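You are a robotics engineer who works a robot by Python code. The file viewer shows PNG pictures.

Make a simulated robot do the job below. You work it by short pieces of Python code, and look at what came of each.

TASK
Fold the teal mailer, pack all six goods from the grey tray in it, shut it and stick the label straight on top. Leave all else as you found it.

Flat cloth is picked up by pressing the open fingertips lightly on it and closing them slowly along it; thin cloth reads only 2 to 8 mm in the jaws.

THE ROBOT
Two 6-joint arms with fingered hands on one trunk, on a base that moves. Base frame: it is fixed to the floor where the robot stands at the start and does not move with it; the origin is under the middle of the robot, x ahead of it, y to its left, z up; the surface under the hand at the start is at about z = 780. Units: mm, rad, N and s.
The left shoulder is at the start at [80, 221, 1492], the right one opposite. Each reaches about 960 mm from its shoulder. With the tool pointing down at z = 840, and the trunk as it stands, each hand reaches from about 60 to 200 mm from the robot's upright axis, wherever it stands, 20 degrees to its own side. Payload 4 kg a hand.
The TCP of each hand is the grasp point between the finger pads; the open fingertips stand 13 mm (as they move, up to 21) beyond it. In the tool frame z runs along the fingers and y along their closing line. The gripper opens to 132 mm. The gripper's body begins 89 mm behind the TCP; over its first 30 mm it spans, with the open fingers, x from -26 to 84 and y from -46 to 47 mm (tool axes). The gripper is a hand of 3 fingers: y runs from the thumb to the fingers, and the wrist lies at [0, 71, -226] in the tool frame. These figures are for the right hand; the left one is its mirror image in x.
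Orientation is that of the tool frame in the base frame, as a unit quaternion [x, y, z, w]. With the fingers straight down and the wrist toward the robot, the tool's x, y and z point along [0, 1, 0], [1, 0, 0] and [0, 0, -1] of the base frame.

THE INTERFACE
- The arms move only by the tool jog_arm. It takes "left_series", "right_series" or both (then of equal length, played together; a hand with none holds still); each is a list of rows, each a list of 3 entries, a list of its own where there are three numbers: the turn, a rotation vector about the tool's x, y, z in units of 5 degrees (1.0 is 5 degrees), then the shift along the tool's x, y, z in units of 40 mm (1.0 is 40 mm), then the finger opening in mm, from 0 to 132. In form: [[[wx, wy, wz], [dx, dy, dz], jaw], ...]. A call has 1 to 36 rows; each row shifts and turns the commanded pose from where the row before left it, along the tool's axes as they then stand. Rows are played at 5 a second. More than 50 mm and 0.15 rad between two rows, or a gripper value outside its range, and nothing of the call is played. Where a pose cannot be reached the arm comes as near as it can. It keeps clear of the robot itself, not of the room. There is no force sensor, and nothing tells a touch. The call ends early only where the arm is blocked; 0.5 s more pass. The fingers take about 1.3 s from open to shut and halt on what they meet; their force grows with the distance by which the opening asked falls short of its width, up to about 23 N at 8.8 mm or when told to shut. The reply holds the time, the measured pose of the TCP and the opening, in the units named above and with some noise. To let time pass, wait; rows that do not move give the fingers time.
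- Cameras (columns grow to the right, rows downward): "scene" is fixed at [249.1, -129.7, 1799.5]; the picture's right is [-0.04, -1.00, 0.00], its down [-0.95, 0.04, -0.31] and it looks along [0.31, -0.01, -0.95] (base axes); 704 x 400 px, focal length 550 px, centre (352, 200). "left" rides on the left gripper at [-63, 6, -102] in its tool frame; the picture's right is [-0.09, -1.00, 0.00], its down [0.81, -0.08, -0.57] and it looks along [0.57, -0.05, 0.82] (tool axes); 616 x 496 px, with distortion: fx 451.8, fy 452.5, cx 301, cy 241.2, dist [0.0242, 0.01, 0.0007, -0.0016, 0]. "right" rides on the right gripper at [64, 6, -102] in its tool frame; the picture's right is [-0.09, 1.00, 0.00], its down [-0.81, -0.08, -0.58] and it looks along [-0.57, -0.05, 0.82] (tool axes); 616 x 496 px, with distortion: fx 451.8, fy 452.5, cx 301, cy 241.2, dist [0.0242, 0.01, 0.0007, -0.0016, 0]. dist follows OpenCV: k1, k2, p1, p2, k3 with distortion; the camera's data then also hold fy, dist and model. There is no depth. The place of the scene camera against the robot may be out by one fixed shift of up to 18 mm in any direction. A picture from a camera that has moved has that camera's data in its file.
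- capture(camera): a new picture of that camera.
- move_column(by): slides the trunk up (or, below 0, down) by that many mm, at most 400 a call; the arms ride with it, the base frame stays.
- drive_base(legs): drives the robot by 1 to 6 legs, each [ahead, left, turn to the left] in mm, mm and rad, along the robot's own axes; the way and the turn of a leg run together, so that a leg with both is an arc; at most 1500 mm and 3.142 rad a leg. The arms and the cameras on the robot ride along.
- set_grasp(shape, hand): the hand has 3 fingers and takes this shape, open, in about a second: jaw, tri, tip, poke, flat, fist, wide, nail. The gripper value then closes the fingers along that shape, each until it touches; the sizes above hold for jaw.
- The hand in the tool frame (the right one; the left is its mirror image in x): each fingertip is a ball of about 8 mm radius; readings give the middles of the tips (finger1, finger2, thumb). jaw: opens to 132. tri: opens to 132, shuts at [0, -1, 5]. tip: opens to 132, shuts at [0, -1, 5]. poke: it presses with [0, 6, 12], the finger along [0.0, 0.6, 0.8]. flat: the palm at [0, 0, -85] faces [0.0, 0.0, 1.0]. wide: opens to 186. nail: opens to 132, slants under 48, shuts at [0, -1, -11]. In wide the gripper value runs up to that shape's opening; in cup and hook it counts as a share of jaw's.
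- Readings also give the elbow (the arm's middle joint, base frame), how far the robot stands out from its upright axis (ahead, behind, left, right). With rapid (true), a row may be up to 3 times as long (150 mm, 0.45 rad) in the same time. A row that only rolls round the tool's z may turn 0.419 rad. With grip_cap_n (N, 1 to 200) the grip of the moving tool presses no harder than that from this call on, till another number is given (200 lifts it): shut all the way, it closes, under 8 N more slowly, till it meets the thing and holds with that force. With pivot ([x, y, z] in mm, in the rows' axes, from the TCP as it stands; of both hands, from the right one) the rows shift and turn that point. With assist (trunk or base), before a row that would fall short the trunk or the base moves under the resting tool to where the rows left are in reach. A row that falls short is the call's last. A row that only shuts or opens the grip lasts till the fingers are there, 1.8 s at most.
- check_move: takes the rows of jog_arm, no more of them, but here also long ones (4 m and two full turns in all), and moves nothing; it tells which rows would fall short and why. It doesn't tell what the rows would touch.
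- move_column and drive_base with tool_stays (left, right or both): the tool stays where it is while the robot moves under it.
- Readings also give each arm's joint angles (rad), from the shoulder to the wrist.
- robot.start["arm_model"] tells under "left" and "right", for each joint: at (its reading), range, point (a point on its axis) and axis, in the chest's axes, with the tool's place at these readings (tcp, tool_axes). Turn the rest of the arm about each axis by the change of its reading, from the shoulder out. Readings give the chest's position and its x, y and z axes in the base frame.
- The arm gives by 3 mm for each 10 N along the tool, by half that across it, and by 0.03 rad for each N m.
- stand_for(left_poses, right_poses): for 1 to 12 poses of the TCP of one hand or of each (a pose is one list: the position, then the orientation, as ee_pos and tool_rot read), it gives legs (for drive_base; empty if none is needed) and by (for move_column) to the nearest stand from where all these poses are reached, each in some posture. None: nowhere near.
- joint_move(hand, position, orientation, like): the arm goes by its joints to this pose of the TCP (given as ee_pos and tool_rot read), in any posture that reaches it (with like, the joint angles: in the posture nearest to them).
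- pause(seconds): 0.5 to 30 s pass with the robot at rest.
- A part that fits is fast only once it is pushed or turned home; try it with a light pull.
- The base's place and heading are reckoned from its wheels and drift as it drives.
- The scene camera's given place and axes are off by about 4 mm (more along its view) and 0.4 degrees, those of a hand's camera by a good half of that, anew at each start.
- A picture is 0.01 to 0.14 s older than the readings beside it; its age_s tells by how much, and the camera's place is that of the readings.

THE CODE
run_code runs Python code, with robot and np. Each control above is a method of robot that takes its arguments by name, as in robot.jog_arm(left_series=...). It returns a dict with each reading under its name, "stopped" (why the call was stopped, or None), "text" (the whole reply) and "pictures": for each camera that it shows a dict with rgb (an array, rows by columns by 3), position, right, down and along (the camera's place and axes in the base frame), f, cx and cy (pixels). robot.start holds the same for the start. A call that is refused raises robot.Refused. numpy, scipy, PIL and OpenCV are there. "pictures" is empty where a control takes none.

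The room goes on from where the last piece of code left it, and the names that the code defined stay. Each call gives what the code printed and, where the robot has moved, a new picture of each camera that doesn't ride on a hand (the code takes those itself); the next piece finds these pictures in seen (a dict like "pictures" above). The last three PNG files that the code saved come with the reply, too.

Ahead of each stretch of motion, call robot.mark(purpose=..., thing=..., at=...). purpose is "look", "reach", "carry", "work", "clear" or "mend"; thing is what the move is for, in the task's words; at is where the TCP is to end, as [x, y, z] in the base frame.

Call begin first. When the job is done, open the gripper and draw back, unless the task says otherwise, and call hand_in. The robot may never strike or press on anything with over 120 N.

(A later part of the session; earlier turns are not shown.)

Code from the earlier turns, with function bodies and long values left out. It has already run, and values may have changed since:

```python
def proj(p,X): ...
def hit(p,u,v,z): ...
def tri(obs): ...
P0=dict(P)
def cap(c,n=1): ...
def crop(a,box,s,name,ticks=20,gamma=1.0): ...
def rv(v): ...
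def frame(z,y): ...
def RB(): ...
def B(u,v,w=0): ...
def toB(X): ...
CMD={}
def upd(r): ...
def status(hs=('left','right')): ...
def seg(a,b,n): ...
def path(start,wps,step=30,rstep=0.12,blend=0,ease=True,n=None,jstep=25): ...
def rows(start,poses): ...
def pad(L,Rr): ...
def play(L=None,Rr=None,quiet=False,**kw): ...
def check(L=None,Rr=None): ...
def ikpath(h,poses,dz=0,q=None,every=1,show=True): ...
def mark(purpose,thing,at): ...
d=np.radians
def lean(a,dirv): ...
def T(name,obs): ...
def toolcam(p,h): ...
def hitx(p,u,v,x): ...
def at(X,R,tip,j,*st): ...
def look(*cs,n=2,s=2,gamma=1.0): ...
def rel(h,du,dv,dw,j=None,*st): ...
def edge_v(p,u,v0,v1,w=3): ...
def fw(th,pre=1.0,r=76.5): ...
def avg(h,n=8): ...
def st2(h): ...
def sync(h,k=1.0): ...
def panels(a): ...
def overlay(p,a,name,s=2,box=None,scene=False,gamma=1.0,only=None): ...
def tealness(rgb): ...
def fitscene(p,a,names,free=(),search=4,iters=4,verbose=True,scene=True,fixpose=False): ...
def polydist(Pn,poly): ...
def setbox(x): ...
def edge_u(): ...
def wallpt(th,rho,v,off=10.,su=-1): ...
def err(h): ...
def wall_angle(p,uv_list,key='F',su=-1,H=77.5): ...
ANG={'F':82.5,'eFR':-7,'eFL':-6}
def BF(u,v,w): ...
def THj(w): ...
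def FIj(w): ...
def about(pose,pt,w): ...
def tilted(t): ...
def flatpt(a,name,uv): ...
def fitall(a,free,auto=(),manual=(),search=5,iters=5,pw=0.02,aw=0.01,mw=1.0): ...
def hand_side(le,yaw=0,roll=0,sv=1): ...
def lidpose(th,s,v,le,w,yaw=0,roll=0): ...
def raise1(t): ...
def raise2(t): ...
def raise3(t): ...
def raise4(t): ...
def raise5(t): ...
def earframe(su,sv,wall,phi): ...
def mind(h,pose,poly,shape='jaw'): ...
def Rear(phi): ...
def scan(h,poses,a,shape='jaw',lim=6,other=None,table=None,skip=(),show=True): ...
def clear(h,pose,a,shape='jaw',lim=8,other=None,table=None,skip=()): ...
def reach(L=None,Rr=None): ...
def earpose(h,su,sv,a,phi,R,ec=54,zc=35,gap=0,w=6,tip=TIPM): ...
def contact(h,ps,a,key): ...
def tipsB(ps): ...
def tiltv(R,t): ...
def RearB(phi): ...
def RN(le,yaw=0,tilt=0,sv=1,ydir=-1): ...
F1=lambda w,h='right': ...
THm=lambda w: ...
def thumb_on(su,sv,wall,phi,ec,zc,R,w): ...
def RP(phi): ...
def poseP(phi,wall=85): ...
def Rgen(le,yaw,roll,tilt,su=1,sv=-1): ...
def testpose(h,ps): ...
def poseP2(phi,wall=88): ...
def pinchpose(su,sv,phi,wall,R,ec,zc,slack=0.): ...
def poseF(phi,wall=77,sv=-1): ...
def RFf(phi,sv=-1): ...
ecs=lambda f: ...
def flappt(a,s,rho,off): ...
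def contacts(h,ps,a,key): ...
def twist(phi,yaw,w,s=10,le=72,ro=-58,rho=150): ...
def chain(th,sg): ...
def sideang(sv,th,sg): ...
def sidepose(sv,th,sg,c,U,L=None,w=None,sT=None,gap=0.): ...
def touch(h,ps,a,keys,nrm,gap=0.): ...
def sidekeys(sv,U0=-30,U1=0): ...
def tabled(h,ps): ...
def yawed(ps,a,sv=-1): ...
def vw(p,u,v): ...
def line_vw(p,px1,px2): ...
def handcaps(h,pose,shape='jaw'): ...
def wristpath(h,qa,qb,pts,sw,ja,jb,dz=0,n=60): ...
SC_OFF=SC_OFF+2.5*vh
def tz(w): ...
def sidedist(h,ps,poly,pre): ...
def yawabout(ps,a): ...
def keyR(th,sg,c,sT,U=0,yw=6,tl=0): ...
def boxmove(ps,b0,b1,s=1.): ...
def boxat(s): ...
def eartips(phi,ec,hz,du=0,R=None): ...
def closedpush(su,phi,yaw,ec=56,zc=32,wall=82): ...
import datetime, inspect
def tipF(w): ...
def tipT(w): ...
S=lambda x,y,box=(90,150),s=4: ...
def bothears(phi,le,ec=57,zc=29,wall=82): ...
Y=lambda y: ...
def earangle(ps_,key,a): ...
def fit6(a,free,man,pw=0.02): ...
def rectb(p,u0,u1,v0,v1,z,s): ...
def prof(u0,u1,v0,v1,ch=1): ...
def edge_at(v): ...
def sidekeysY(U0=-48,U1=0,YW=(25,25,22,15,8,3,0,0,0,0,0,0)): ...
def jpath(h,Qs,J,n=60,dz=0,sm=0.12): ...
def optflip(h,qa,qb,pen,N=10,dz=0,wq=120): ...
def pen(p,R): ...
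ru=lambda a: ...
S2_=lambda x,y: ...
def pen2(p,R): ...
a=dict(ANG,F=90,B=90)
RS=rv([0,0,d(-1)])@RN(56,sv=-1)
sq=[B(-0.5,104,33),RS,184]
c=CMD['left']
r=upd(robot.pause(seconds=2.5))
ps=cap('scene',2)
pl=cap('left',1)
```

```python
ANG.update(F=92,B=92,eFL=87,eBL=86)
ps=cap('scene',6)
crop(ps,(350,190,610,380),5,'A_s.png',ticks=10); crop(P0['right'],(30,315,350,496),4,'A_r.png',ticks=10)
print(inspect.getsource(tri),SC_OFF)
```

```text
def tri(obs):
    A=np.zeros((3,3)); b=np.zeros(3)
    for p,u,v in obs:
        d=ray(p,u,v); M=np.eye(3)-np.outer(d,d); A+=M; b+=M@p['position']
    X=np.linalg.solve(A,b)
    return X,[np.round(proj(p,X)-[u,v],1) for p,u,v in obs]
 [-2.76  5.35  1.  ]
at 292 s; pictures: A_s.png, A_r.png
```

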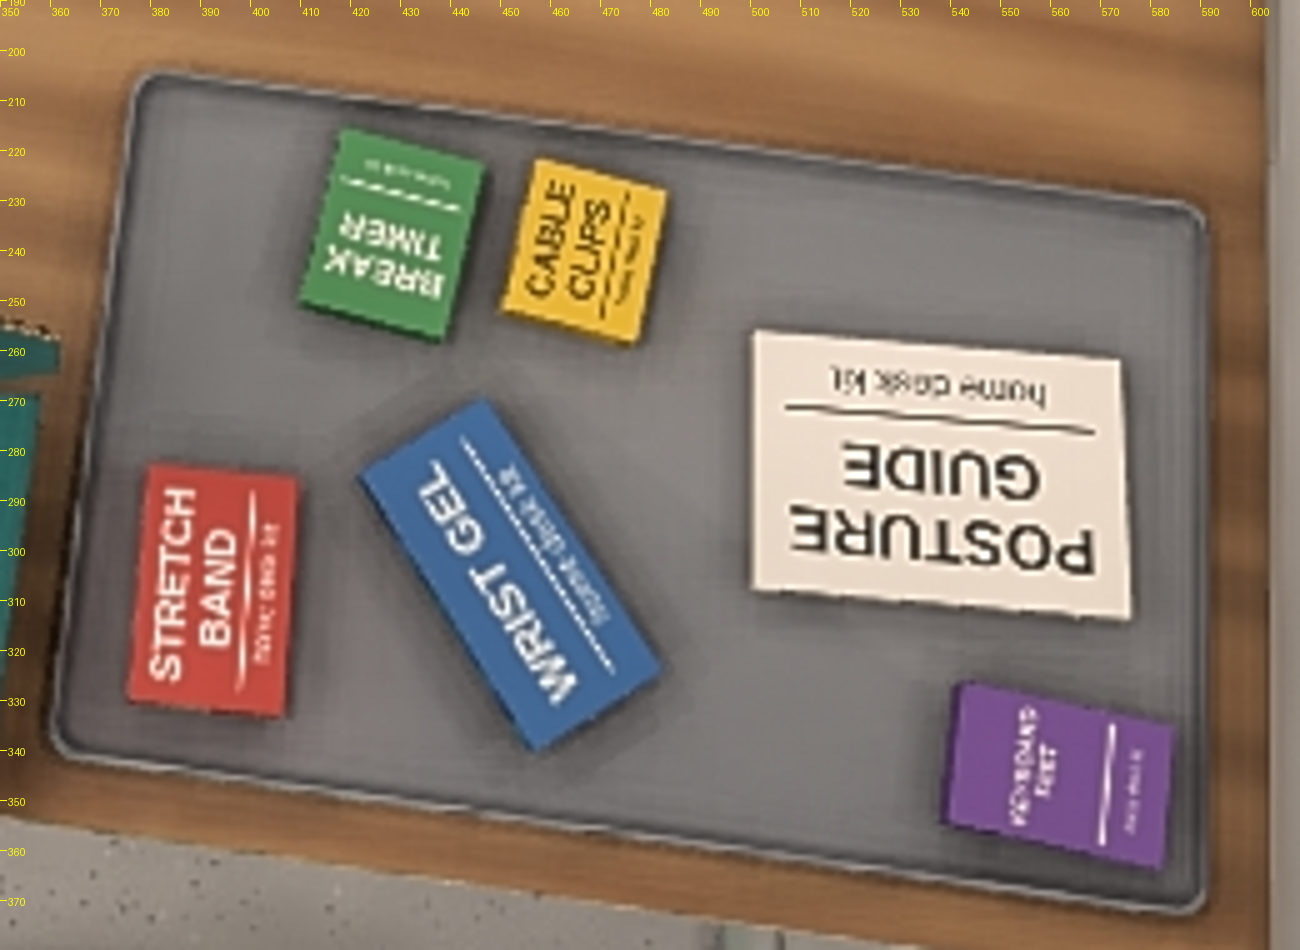

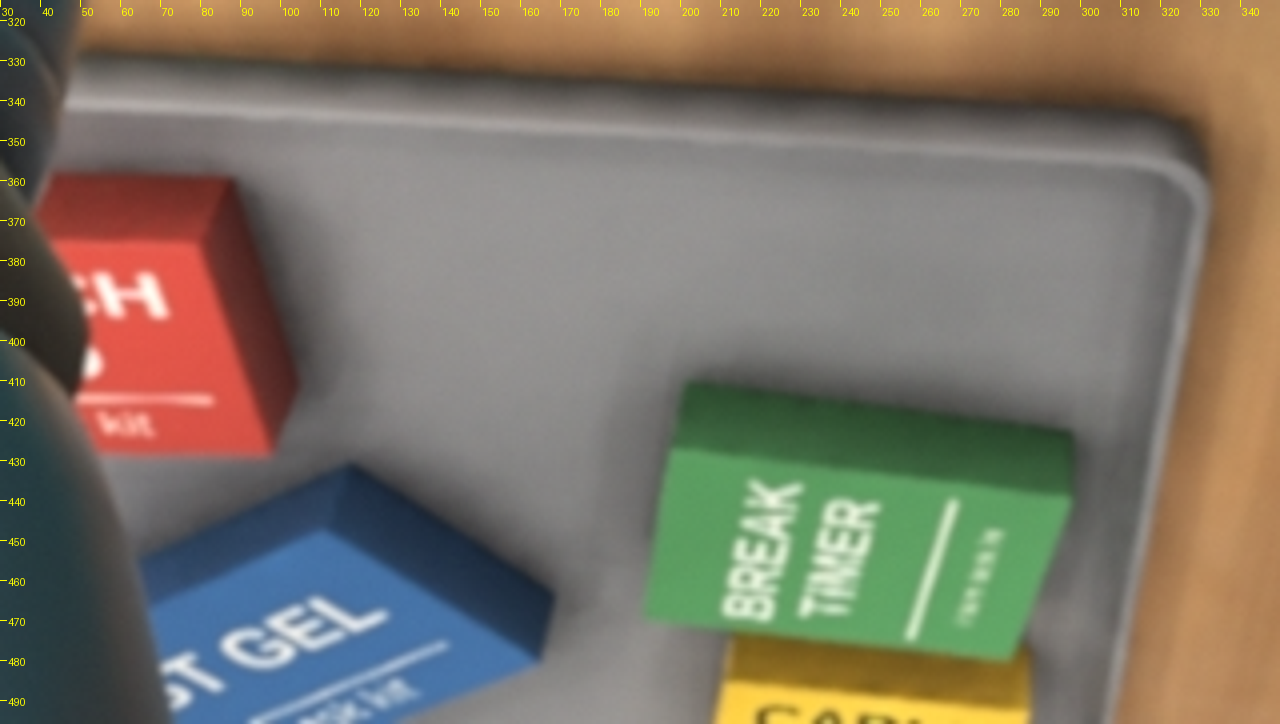

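```python
def scorr(p): q=dict(p); q['position']=np.array(p['position'])-SC_OFF; return q
PS=scorr(ps); PRr=P0['right']
Ss=lambda x,y:S(x,y,(350,190),5); Sr=lambda x,y:S(x,y,(30,315),4)
for nm,s_,r_,b_ in (('red FL',(149,463),(202,241),(235,177)),('red FR',(300,476),(274,456),(300,384)),('blue L',(359,474),(322,530),(351,462)),('blue F',(484,394),(541,662),(556,596)),('green NL',(301,299),(673,448),(686,380)),('green FL',(341,126),(1073,496),(1073,431)),('green FR',(486,162),(1013,662),None),('yel NL',(499,309),(723,681),None),('yel FL',(537,158),(1031,707),None),('rim',(143,78),(1192,177),None)):
    X,res=tri([(PS,*Ss(*s_)),(PRr,*Sr(*r_))]); 
    o=''
    if b_:
        zs=np.arange(770,800,0.2); e=[np.linalg.norm(proj(PRr,np.r_[X[:2],z])-Sr(*b_)) for z in zs]; o='bottom %.1f (err %.1f)'%(zs[np.argmin(e)],min(e))
    print(nm,X,toB(X),res,o)
for s_ in ((53,735),(95,400)): print(toB(hit(PS,*Ss(*s_),793)))
```

```text
red FL [ 416.22 -192.13  798.49] [  67.38 -214.53   18.49] [array([-0.3,  0.3]), array([1.1, 0.7])] bottom 786.0 (err 0.9)
red FR [ 408.91 -246.69  799.47] [  70.09 -269.51   19.47] [array([-0.3,  0.4]), array([1.1, 0.6])] bottom 785.8 (err 2.0)
blue L [ 409.3  -268.63  799.49] [  74.46 -291.02   19.49] [array([-0.1,  0.1]), array([0.2, 0.1])] bottom 786.2 (err 0.6)
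blue F [ 436.38 -316.69  799.65] [ 109.82 -333.35   19.65] [array([-0.1,  0.3]), array([0.6, 0.3])] bottom 786.8 (err 1.1)
green NL [ 475.41 -252.54  798.38] [ 136.55 -263.19   18.38] [array([-0. ,  0.1]), array([0.1, 0.1])] bottom 785.2 (err 0.5)
green FL [ 542.04 -272.8   798.58] [ 205.75 -271.01   18.58] [array([ 0. , -0.1]), array([-0.4, -0.2])] bottom 786.2 (err 0.3)
green FR [ 525.43 -326.3   799.09] [ 199.13 -326.63   19.09] [array([ 0. , -0.1]), array([-0.3, -0.1])] 
yel NL [ 468.83 -325.72  799.96] [ 143.37 -336.35   19.96] [array([ 0.1, -0.2]), array([-0.6, -0.3])] 
yel FL [ 526.66 -346.    797.8 ] [ 203.92 -345.78   17.8 ] [array([ 0. , -0.2]), array([-0.4, -0.2])] 
rim [ 567.07 -199.46  791.31] [ 217.04 -194.34   11.31] [array([ 0.1, -0.4]), array([-1.3, -0.5])] 
[ -32.16 -193.41   13.  ]
[  89.33 -192.39   13.  ]
at 292 s; pictures: none, as the robot has not moved
```

```python
def trayclear(h,p):
    best=99
    for n,A,Bb,r in handcaps(h,p):
        X=np.linspace(A,Bb,7); dd=np.sqrt(np.maximum(X[:,1]+190,0)**2+np.maximum(X[:,2]-20,0)**2).min()-r; best=min(best,dd)
    return round(best,1)
def keyS(sv,th,sg,c,sT,U=0,gap=0,tl=-3):
    p=sidepose(sv,th,sg,c,U,sT=sT,gap=gap); return [p[0],tiltv(p[1],tl),p[2]]
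KR=[(48,107,40,60,5),(60,107,41,57,3),(75,107,43,52,2),(88,112,45,46,0),(89,135,46,39,0),(90,155,47,33,0),(90,170,49,30,0),(90,180,51,28,0)]
KRp=[keyS(-1,th,sg,c_,sT,gap=g) for th,sg,c_,sT,g in KR]
for k,p in zip(KR,KRp):
    a=dict(ANG,**sideang(-1,k[0],k[1])); print(k,toB(p[0]),round(p[2]),'lean',round(np.degrees(np.arccos(-p[1][2,2]))),contacts('right',p,a,'iR'),contacts('right',p,a,'sR'),contacts('right',p,a,'rR'),clear('right',p,a,lim=8,skip=('iR','sR','rR','eFR','eBR'))[:2],trayclear('right',p))
k0=KRp[0]; z0=k0[1][:,2]; y0=k0[1][:,1]
app=[k0[0]-z0*12+y0*3,k0[1],k0[2]+14]; app0=[k0[0]-z0*50+y0*22,k0[1],k0[2]+16]
c=CMD['right']; Rv=RB()@frame([0,0,-1],[0,1,0])
mid=[B(-8,-130,145),rv([0,0,d(42)])@ru(28)@Rv,75]
PR=path(c,[[c[0]+[0,0,60],c[1],82],[B(-4,-45,122),rv([0,0,d(-12)])@ru(6)@c[1],80],mid,app0,app],step=34,rstep=0.135,blend=0.6)
a=dict(ANG,**sideang(-1,48,107)); print(len(PR)); scan('right',PR[1:],a,lim=10,skip=('base',)); print(min(trayclear('right',p) for p in PR))
ikpath('right',PR+KRp); print(reach(None,PR+KRp[:1]))
```

```text
(48, 107, 40, 60, 5) [   0.   -158.76   70.7 ] 46 lean 65 {'f1d': 4.4, 'f2d': 5.5} {'thd': 0.2} {'thd': 10.5} [] 9.8
(60, 107, 41, 57, 3) [   0.   -142.09   75.05] 47 lean 54 {'f1d': 2.4, 'f2d': 3.6} {'thd': 0.2} {} [] 22.7
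(75, 107, 43, 52, 2) [  -0.   -120.83   75.21] 50 lean 41 {'f1d': 1.3, 'f2d': 2.6} {'thd': 0.2} {} [] 37.3
(88, 112, 45, 46, 0) [   0.   -103.45   67.2 ] 50 lean 27 {'f1d': -0.6, 'f2d': 0.6} {'thd': 0.2} {} [] 48.7
(89, 135, 46, 39, 0) [   0.   -104.09   54.08] 41 lean 18 {'f1d': -0.5, 'f2d': 0.4} {'thd': 0.1} {} [] 47.8
(90, 155, 47, 33, 0) [   0.   -107.91   43.93] 29 lean 11 {'f1d': -0.3, 'f2d': 0.3} {'thd': 0.1, 'thm': 11.3} {} [] 46.4
(90, 170, 49, 30, 0) [   0.   -112.61   38.01] 18 lean 6 {'f1d': -0.1, 'f2d': 0.1} {'thd': 0.0, 'thm': 10.3} {} [] 46.5
(90, 180, 51, 28, 0) [   0.   -116.35   34.5 ] 9 lean 3 {'f1d': 0.0, 'f2d': -0.0, 'thd': 7.0} {'f1d': 7.0, 'f2d': 7.0, 'thd': -0.0, 'thm': 9.4} {} [] 46.7
19
right near: [(7.6, 0, 'thp', 'lid'), (8.6, 17, 'thd', 'sR'), (9.2, 5, 'thd', 'iR'), (9.5, 16, 'thd', 'rR'), (9.6, 0, 'thm', 'lid')]
12.3
right ik err max 0.0 at 20 min [-0.79 -0.32  0.    1.49 -0.64 -1.92 -2.03] max [ 0.41 -0.04  0.    1.97  0.45 -1.09 -0.81] end [-0.62 -0.04  0.    1.49 -0.53 -1.92 -0.81]
True
at 292 s; pictures: scene
```

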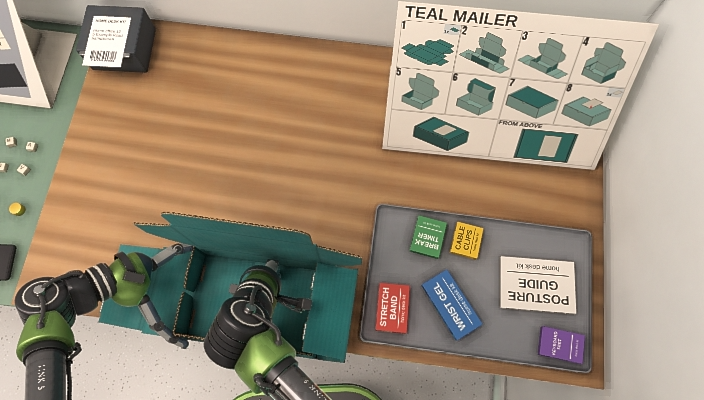

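```python
def widen(p,w): return [p[0]+p[1][:,1]*(w-p[2])/2,p[1],w]
k0=widen(KRp[0],51); app=[k0[0]-z0*10,k0[1],51]; app0=[k0[0]-z0*50+y0*18,k0[1],51]; mid[2]=58
PR=path(c,[[c[0]+[0,0,60],c[1],78],[B(-4,-45,124),rv([0,0,d(-12)])@ru(6)@c[1],70],mid,app0,app],step=34,rstep=0.135,blend=0.6)
m=scan('right',PR[1:],a,lim=10,skip=('base',))
mark('reach','teal mailer right side wall',app[0])
play(None,PR); status(['left'])
ps=cap('scene',2); pr=cap('right',1)
overlay(ps,a,'A_s.png',s=4,box=(90,150,420,400),scene=True); overlay(pr,a,'A_r.png',s=2)
```

```text
right near: [(4.1, 17, 'thd', 'sR'), (5.8, 16, 'thd', 'rR'), (7.6, 0, 'thp', 'lid'), (9.6, 0, 'thm', 'lid'), (9.8, 16, 'thd', 'iR')]
right B [  -1.08 -167.76   77.2 ] err(B) [-0.75 -0.89  0.2 ] rot err [-0.23 -0.23 -0.06] w 51.8 jaw q [ 0.34 -0.3   0.    1.67  0.45 -1.4  -1.83]
   tipsB [[-14.1, -149.3, 104.3], [9.9, -149.1, 107.0], [0.5, -178.2, 44.0]]
t 296.0 stopped None chest z 1491.3
left B [  1.23 106.02  33.2 ] err(B) [1.73 2.02 0.2 ] rot err [ 0.11 -0.06 -0.07] w 163.9 wide q [ 0.36 -0.05  0.    1.2  -1.9   1.2  -0.72]
   tipsB [[-83.5, 115.2, 24.0], [-86.3, 104.2, 45.3], [92.5, 109.4, 37.0]]
t 296.0 stopped None chest z 1491.3
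at 296 s; pictures: scene, A_s.png, A_r.png
```

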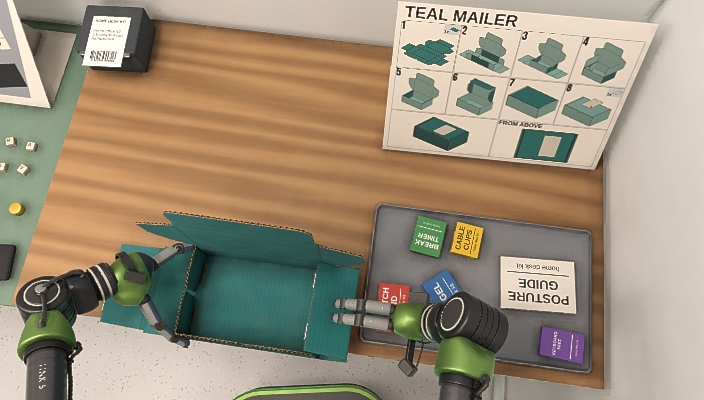

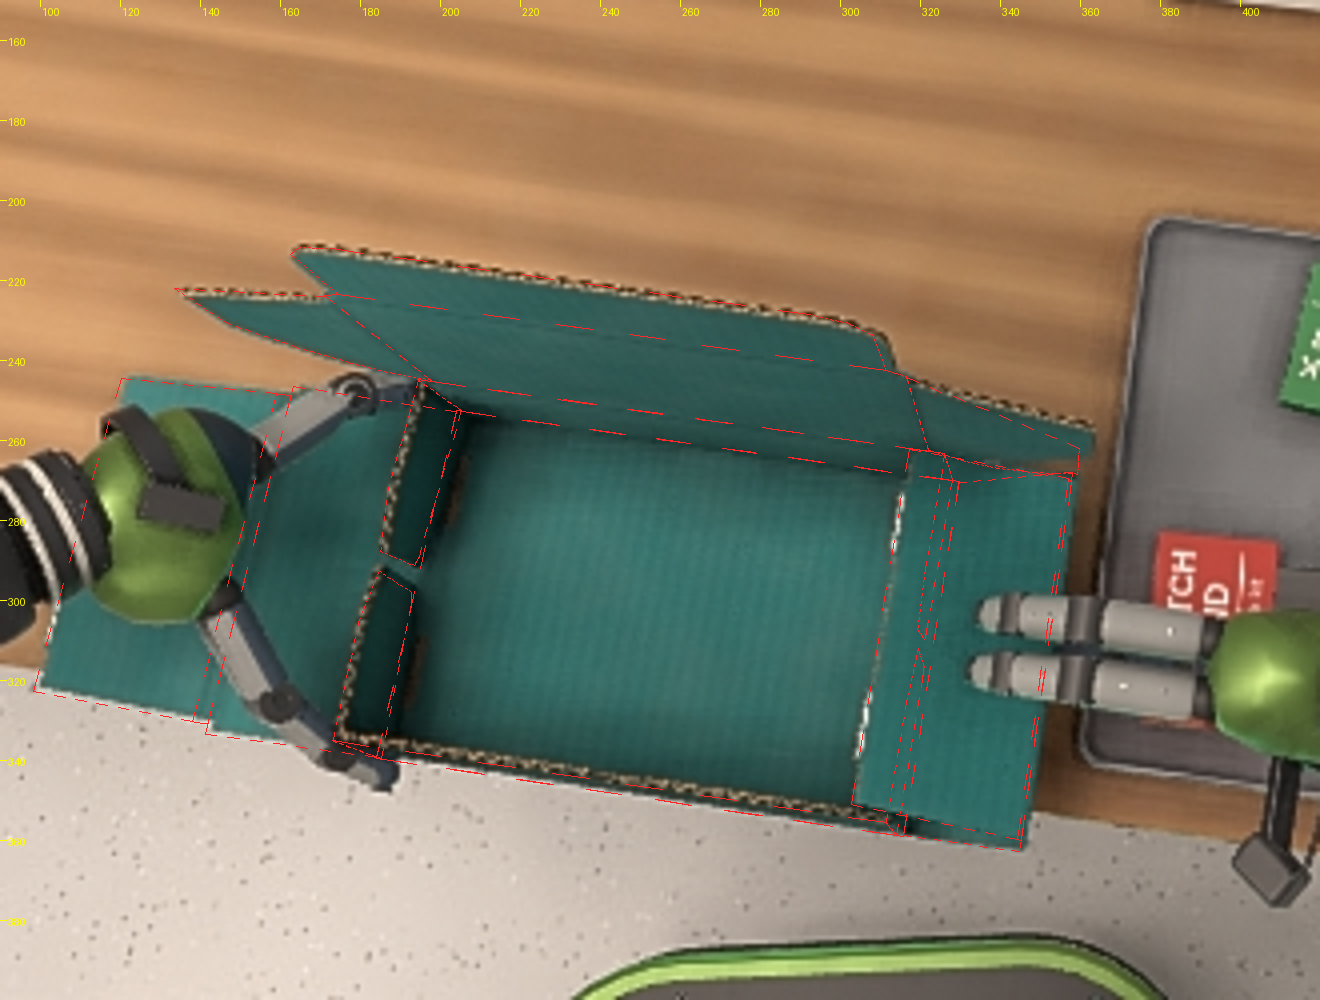

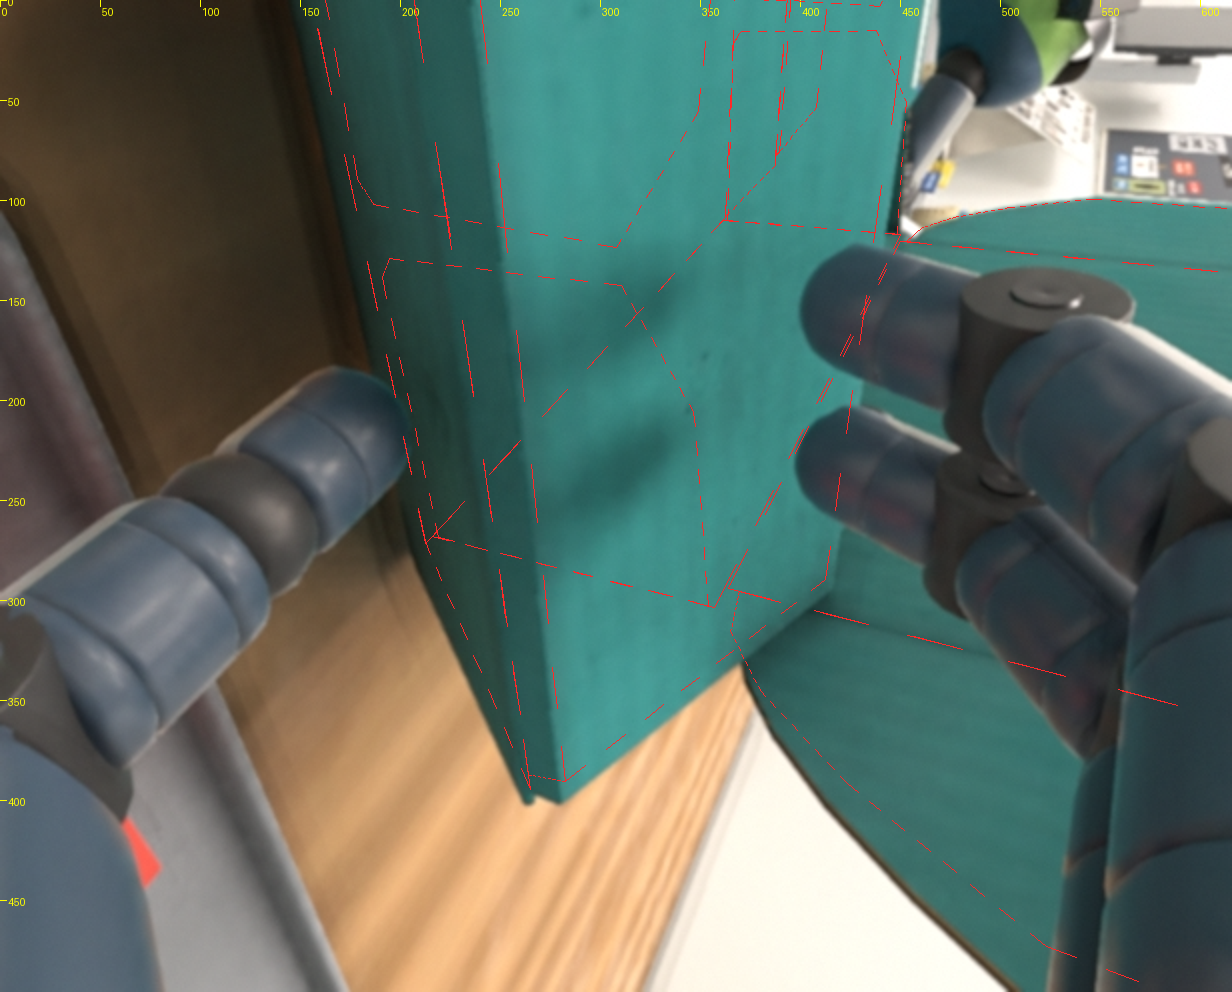

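```python
x,a2=fitall(a,['B','lid'],auto=[(ps,True,['iL','sL','tuck','dL','sR'])],search=3); setbox(x); ANG.update(B=float(a2['B']),lid=float(a2['lid']),dR=5)
KRp=[keyS(-1,th,sg,c_,sT,gap=g) for th,sg,c_,sT,g in KR]
play([CMD['left']],grip_cap_n=7.5,quiet=True)
wp=[widen(KRp[i],51) for i in range(4)]
PR=path(CMD['right'],wp,step=9,rstep=0.07,blend=0.5); print(len(PR),reach(None,PR))
mark('work','teal mailer right side wall',wp[-1][0])
play(None,PR); status(['left'])
ps=cap('scene',2); pr=cap('right',1); a=dict(ANG,**sideang(-1,88,112))
overlay(ps,a,'A_s.png',s=4,box=(90,150,420,400),scene=True); overlay(pr,a,'A_r.png',s=2)
```

```text
fit [389.3  28.1 -10.5] {'B': 92.9, 'lid': -1.4} n 98 rms 0.46 manual []
12 True
right B [   0.59 -104.81   68.8 ] err(B) [ 0.6  -1.62  1.47] rot err [-0.13 -0.28 -0.5 ] w 52.5 jaw q [-0.39 -0.24  0.    1.81 -0.22 -1.65 -0.99]
   tipsB [[-12.4, -74.0, 78.3], [12.8, -72.2, 80.9], [2.7, -135.4, 48.8]]
t 299.6 stopped None chest z 1491.3
left B [  0.61 108.43  33.1 ] err(B) [1.91 2.15 0.1 ] rot err [ 0.08 -0.17  0.07] w 162.6 wide q [ 0.36 -0.05  0.    1.2  -1.9   1.2  -0.72]
   tipsB [[-84.1, 117.4, 23.7], [-87.0, 106.5, 45.0], [91.9, 112.0, 37.1]]
t 299.6 stopped None chest z 1491.3
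at 300 s; pictures: scene, A_s.png, A_r.png
```

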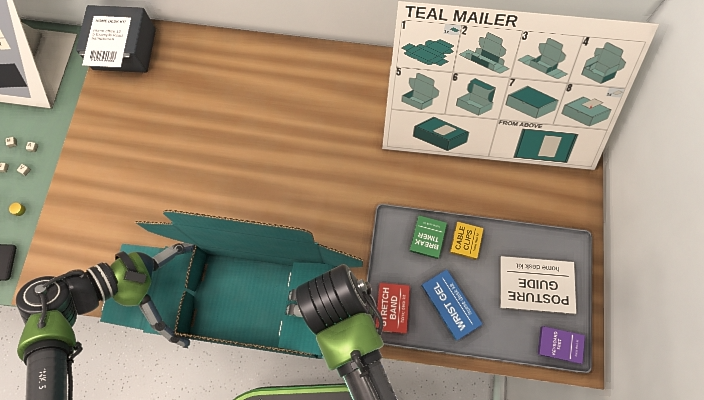

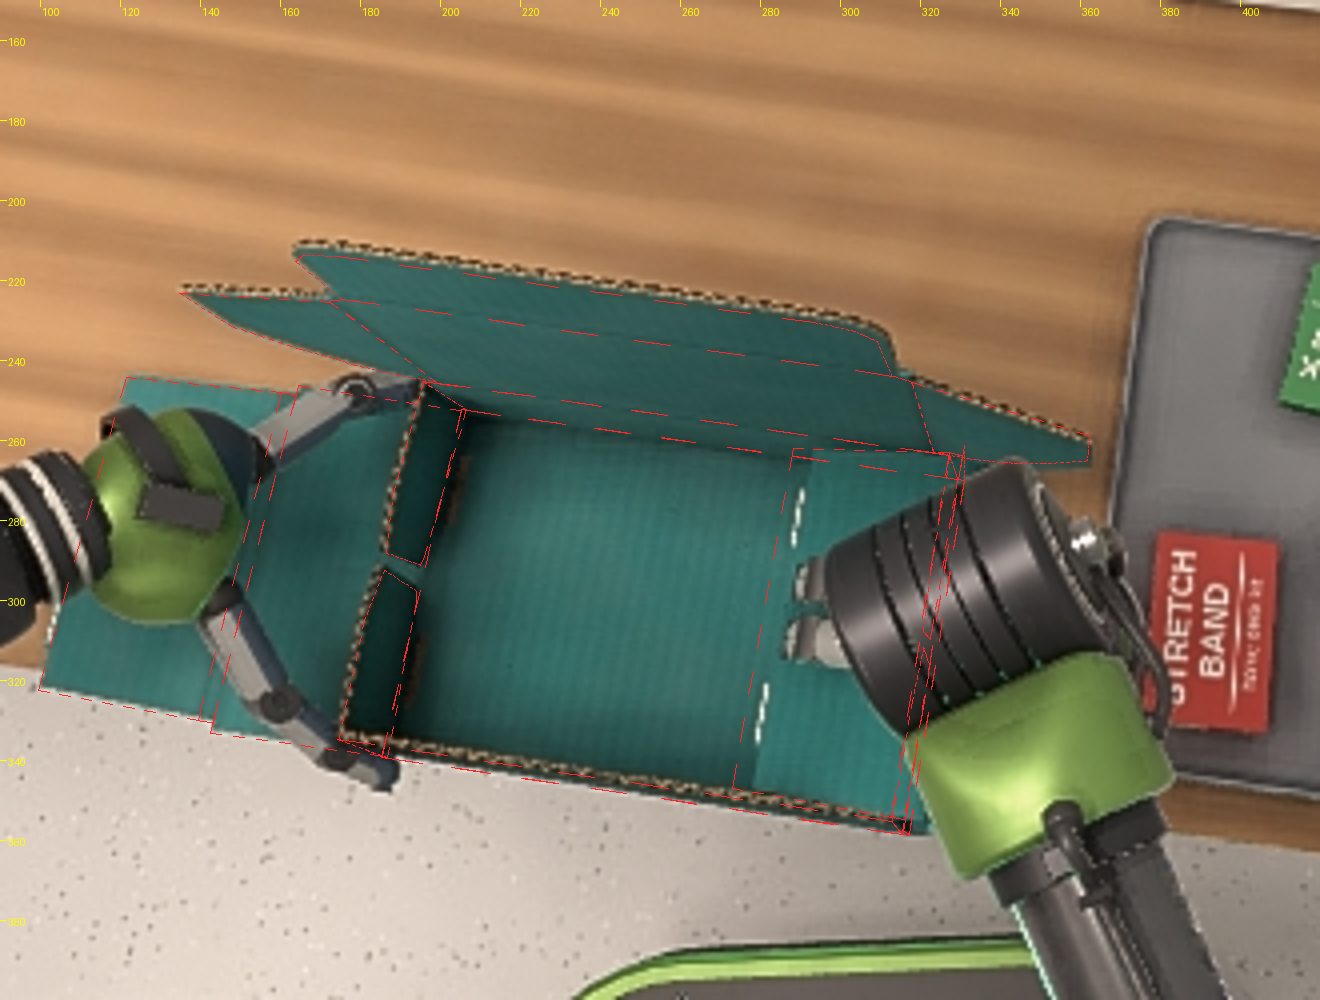

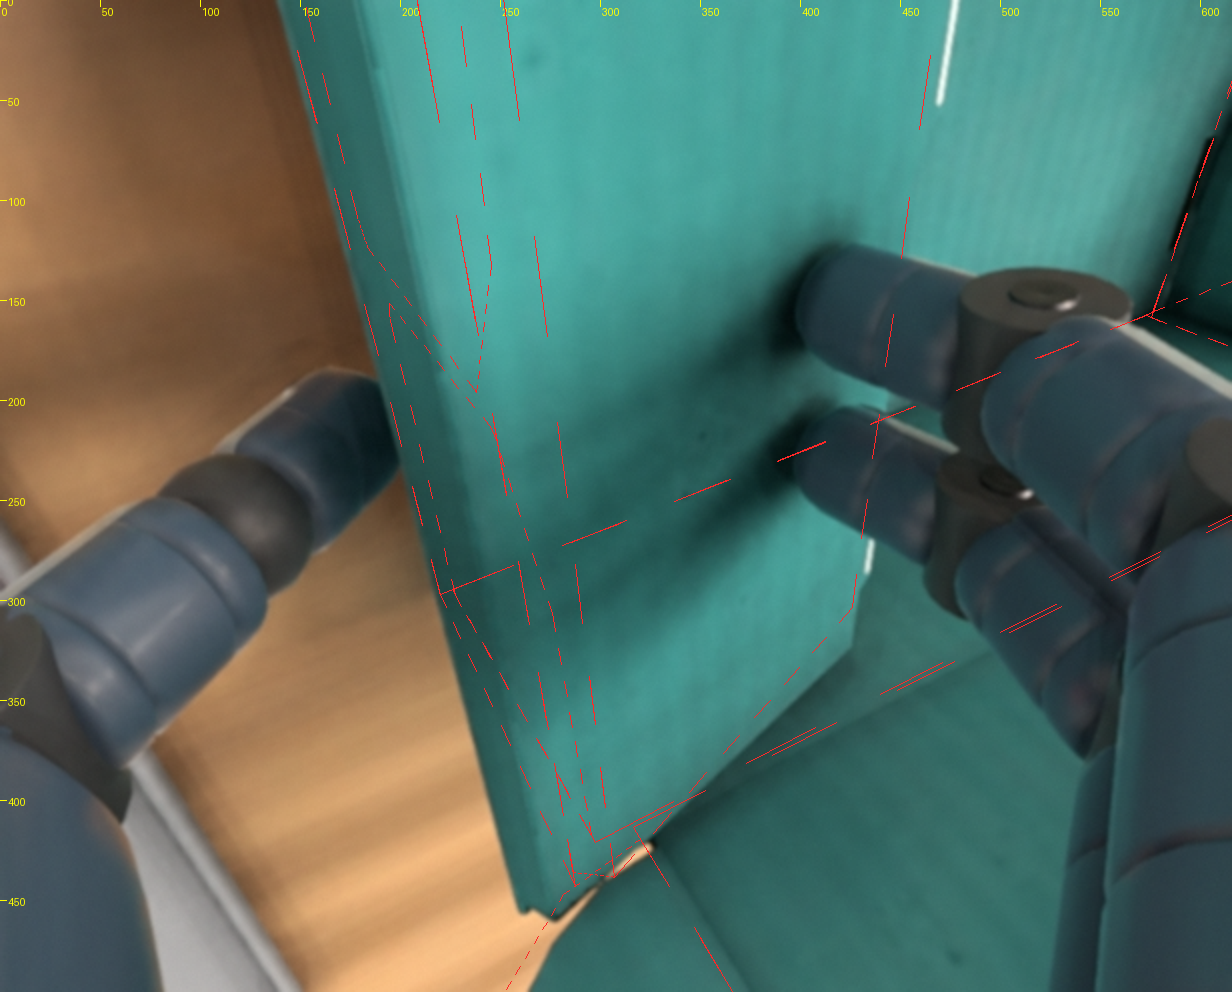

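```python
ks=[[p[0]+RB()@[0,1.5,1.0],p[1],j] for p,j in zip(KRp[4:],(41,28,15,2))]
PR=path(CMD['right'],ks,n=17,step=3,rstep=0.05,jstep=5)
J=[p[2] for p in PR]; J=J[2:]+[0.,0.]
PR=[[p[0],p[1],j] for p,j in zip(PR,J)]
print(reach(None,PR))
mark('work','teal mailer right inner wall',PR[-1][0])
r=play(None,PR+[PR[-1]],grip_cap_n=16); status(['left'])
ps=cap('scene',2); pl=cap('left',1); pr=cap('right',1)
ANG.update(sideang(-1,90,180))
overlay(ps,ANG,'A_s.png',s=4,box=(90,150,390,370),scene=True)
crop(pl,(250,130,370,300),5,'A_l.png',ticks=10); overlay(pr,ANG,'A_r.png',s=2)
```

```text
True
right B [  -0.48 -117.72   34.7 ] err(B) [-0.48 -2.87 -0.8 ] rot err [-0.05 -0.23 -0.  ] w 20.1 jaw q [-0.62 -0.06  0.    1.52 -0.53 -1.93 -0.81]
   tipsB [[-11.5, -105.4, 31.4], [11.8, -105.3, 33.8], [0.1, -133.4, 33.0]]
t 303.7 stopped None chest z 1491.6
left B [  0.43 109.41  32.3 ] err(B) [ 1.73  3.14 -0.7 ] rot err [ 0.16 -0.31 -0.04] w 160.8 wide q [ 0.36 -0.05  0.    1.19 -1.9   1.2  -0.73]
   tipsB [[-83.8, 119.0, 22.0], [-86.5, 106.9, 43.2], [90.0, 112.2, 35.5]]
t 303.7 stopped None chest z 1491.6
at 304 s; pictures: scene, A_s.png, A_l.png, A_r.png
```

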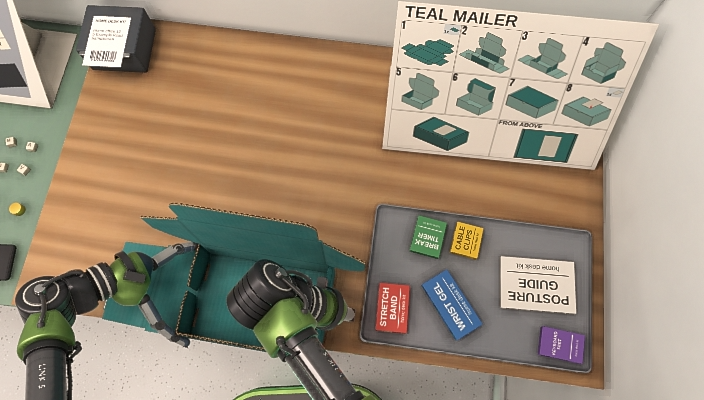

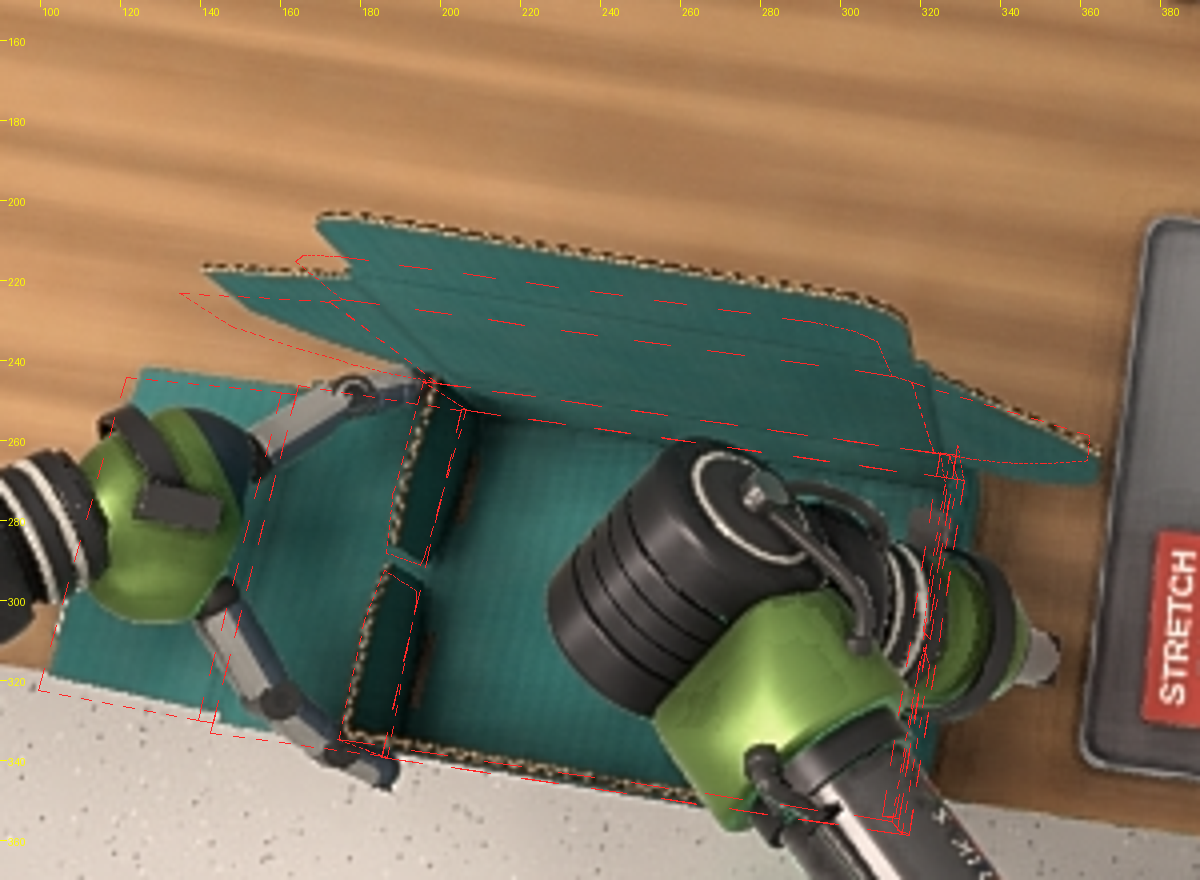

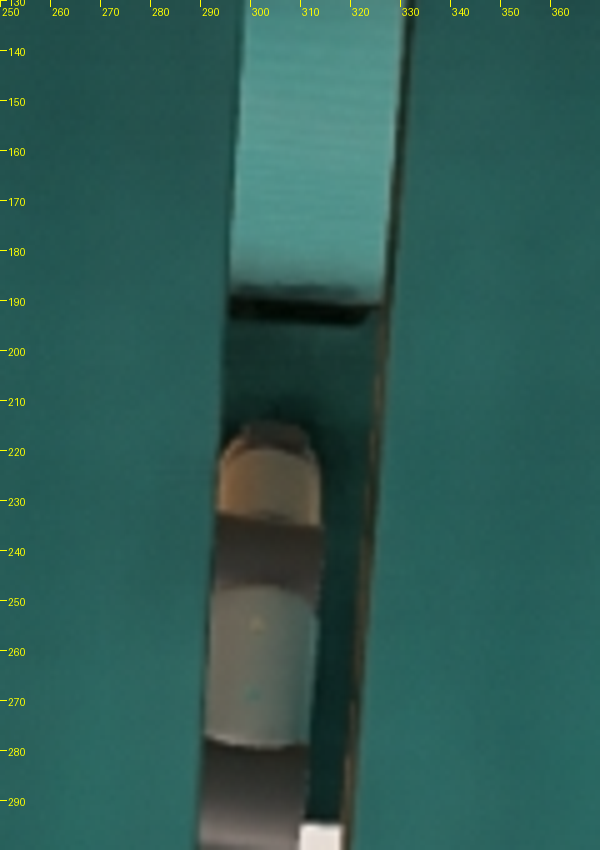

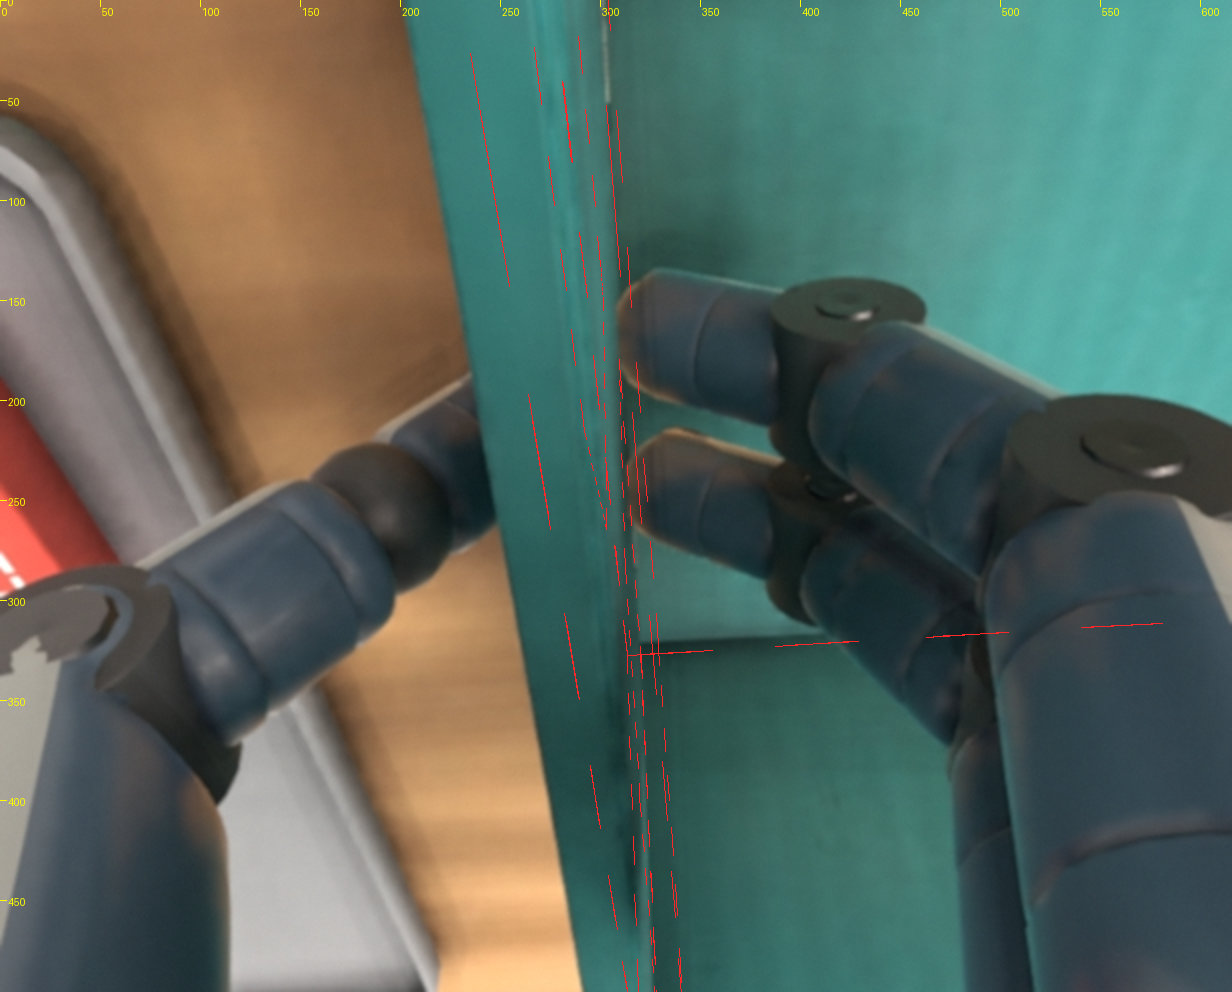

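```python
c=CMD['right']
r=play(None,[rel('right',0,1,0,0),rel('right',0,1,0,0),rel('right',0,1,0,0)],grip_cap_n=200,quiet=True); r=upd(robot.pause(seconds=0.7)); status()
ps=cap('scene',2); pr=cap('right',1)
x,a2=fitall(dict(ANG,B=91),['B','lid'],auto=[(ps,True,['iL','sL','tuck','dL','lid'])],search=6)
overlay(ps,a2,'A_s.png',s=4,box=(90,150,390,370),scene=True); crop(pr,(150,0,450,340),3,'A_r.png',ticks=10)
```

```text
left B [ -0.15 111.44  33.2 ] err(B) [1.15 5.17 0.2 ] rot err [ 0.16 -0.31 -0.04] w 161.0 wide q [ 0.37 -0.05  0.    1.19 -1.9   1.2  -0.73]
   tipsB [[-84.3, 121.0, 22.9], [-87.1, 108.9, 44.1], [89.4, 114.2, 36.4]]
right B [  -0.7  -117.66   34.7 ] err(B) [-0.7  -3.81 -0.8 ] rot err [-0.05 -0.23 -0.  ] w 13.3 jaw q [-0.62 -0.06  0.    1.52 -0.53 -1.93 -0.81]
   tipsB [[-12.1, -110.6, 30.7], [11.5, -109.7, 32.2], [-0.1, -131.8, 32.2]]
t 305.6 stopped None chest z 1491.6
fit [387.6  24.5 -11.8] {'B': 91.6, 'lid': -2.5} n 95 rms 0.61 manual []
at 306 s; pictures: scene, A_s.png, A_r.png
```

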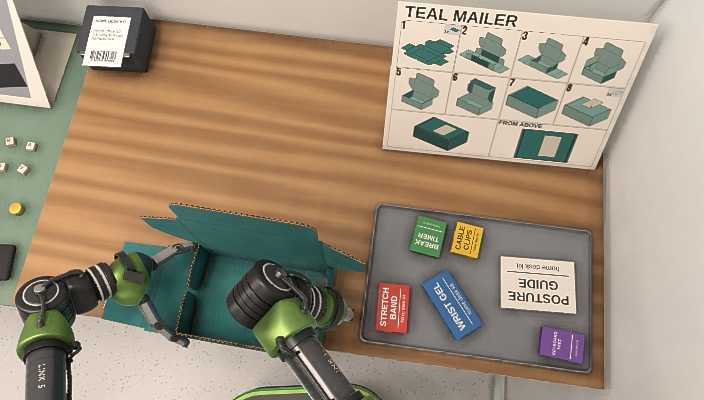

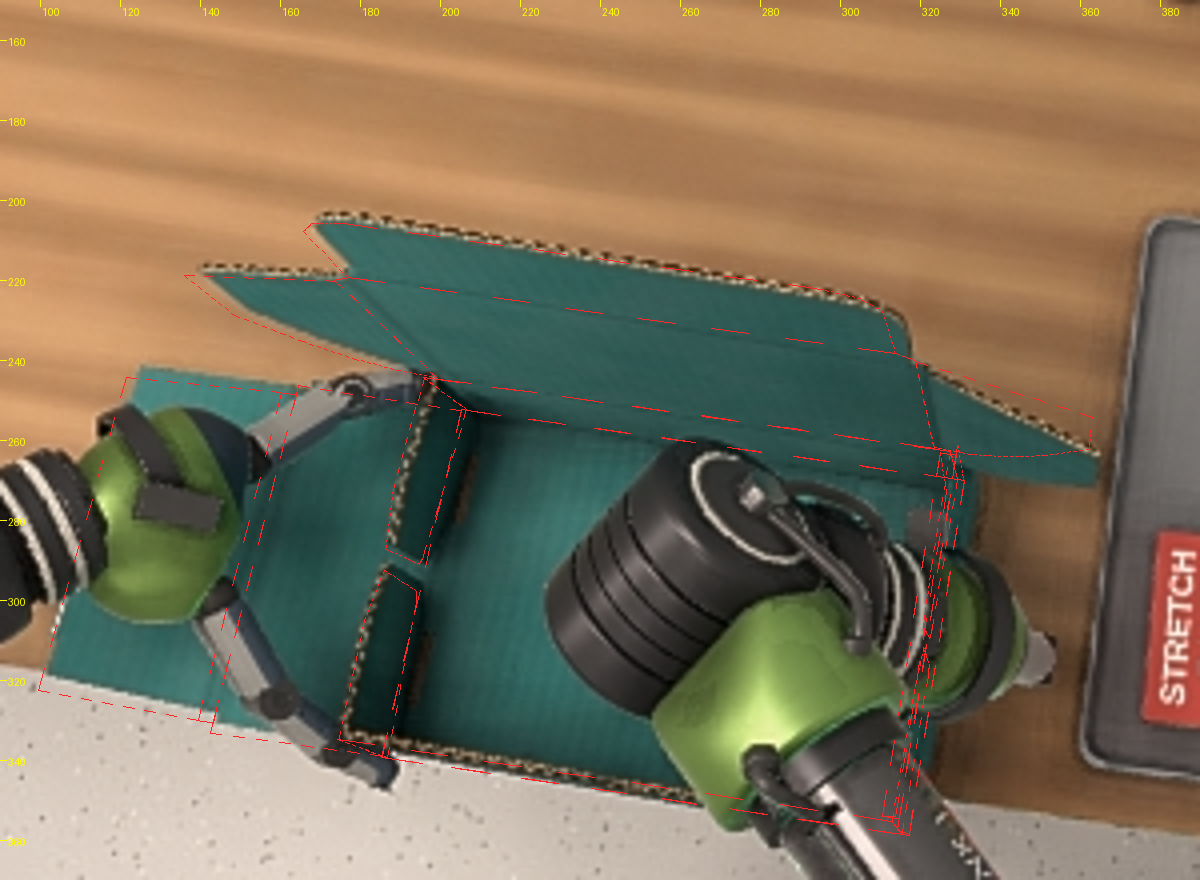

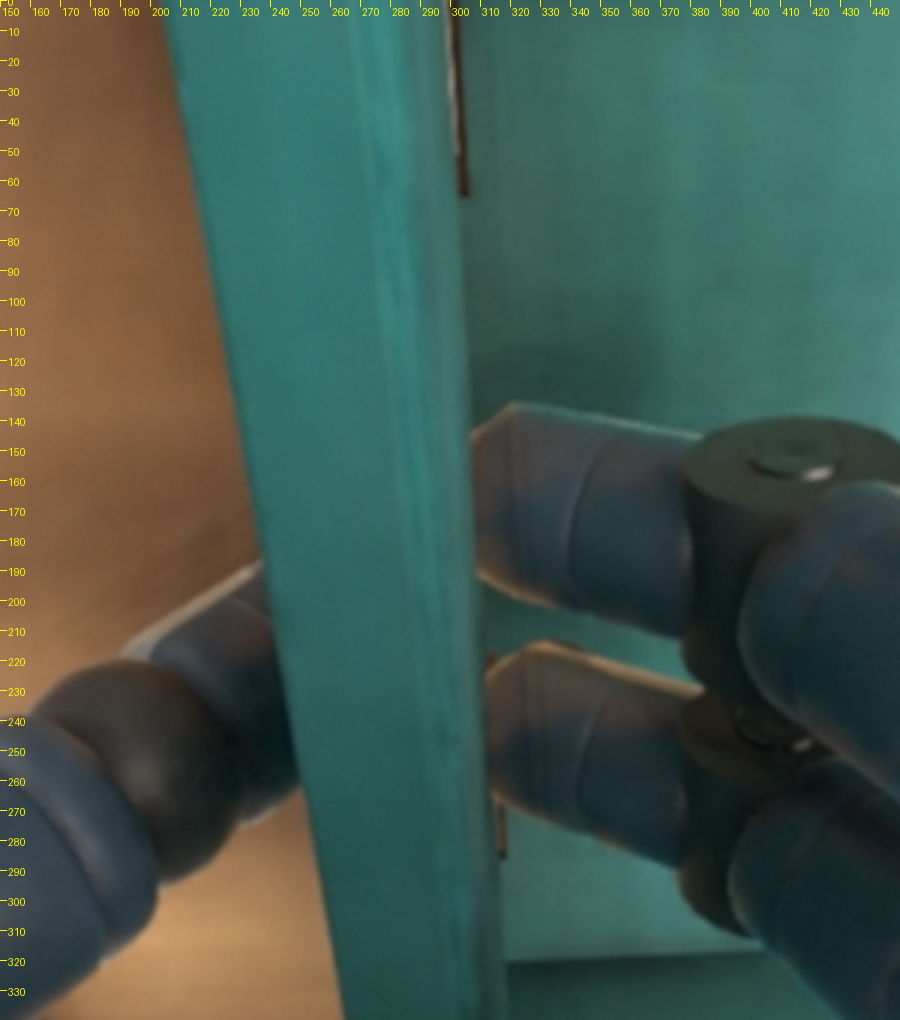

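```python
b0=np.array([388.5,23.5,-11.6]); bt=np.array([368,6,-2.5])
tl_=boxmove(CMD['left'],b0,bt); tr_=boxmove(CMD['right'],b0,bt)
def bm(p,s):
    c0=np.r_[b0[:2],780.]; c1=np.r_[bt[:2],780.]; Rz=rv([0,0,d(bt[2]-b0[2])*s]); return [c0+(c1-c0)*s+Rz@(p[0]-c0),Rz@p[1],p[2]]
ss=[0.06,0.22,0.42,0.62,0.81,0.95,1.0]
PL=[bm(CMD['left'],s) for s in ss]; PR=[bm(CMD['right'],s) for s in ss]
ikpath('left',PL); ikpath('right',PR); ok=reach(PL,PR); print(ok)
if ok:
    mark('carry','teal mailer',PR[-1][0]); play(PL,PR); setbox(bt)
    ps=cap('scene',2); pr=cap('right',1)
    x,a2=fitall(dict(ANG,B=91.5,lid=-2.5,dR=20),['B','lid'],auto=[(ps,True,['iL','sL','tuck','dL','lid'])],search=4); setbox(x)
    ANG.update(B=float(a2['B']),lid=float(a2['lid']),dR=20); print([round(edge_at(v)) for v in (-114,0,114,250)])
    overlay(ps,ANG,'A_s.png',s=4,box=(90,160,410,400),scene=True); overlay(pr,ANG,'A_r.png',s=2)
```

```text
left ik err max 0.0 at 2 min [ 0.36 -0.23  0.    1.19 -1.9   1.06 -0.72] max [ 0.37 -0.05  0.    1.36 -1.86  1.19 -0.68] end [ 0.36 -0.23  0.    1.36 -1.86  1.06 -0.68]
right ik err max 0.0 at 6 min [-0.62 -0.1   0.    1.5  -0.6  -1.92 -0.98] max [-0.6  -0.04  0.    1.56 -0.53 -1.83 -0.83] end [-0.6  -0.1   0.    1.56 -0.6  -1.83 -0.98]
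True
left B [-33.56  88.6   33.6 ] err(B) [2.35 4.88 0.6 ] rot err [ 0.03 -0.17 -0.02] w 161.1 wide q [ 0.38 -0.23  0.    1.36 -1.85  1.07 -0.69]
   tipsB [[-118.2, 84.7, 23.4], [-119.0, 72.4, 44.7], [55.1, 105.8, 37.6]]
right B [  -1.35 -136.19   34.5 ] err(B) [-1.54 -2.75 -1.  ] rot err [-0.15 -0.24 -0.26] w 13.0 jaw q [-0.6  -0.12  0.    1.58 -0.6  -1.83 -0.97]
   tipsB [[-13.7, -130.9, 30.5], [9.4, -126.4, 32.0], [1.5, -150.0, 32.1]]
t 307.6 stopped None chest z 1491.3
fit [368.    7.4  -3. ] {'B': 91.6, 'lid': -2.4} n 91 rms 0.57 manual []
[-58, -44, -30, -12]
at 308 s; pictures: scene, A_s.png, A_r.png
```

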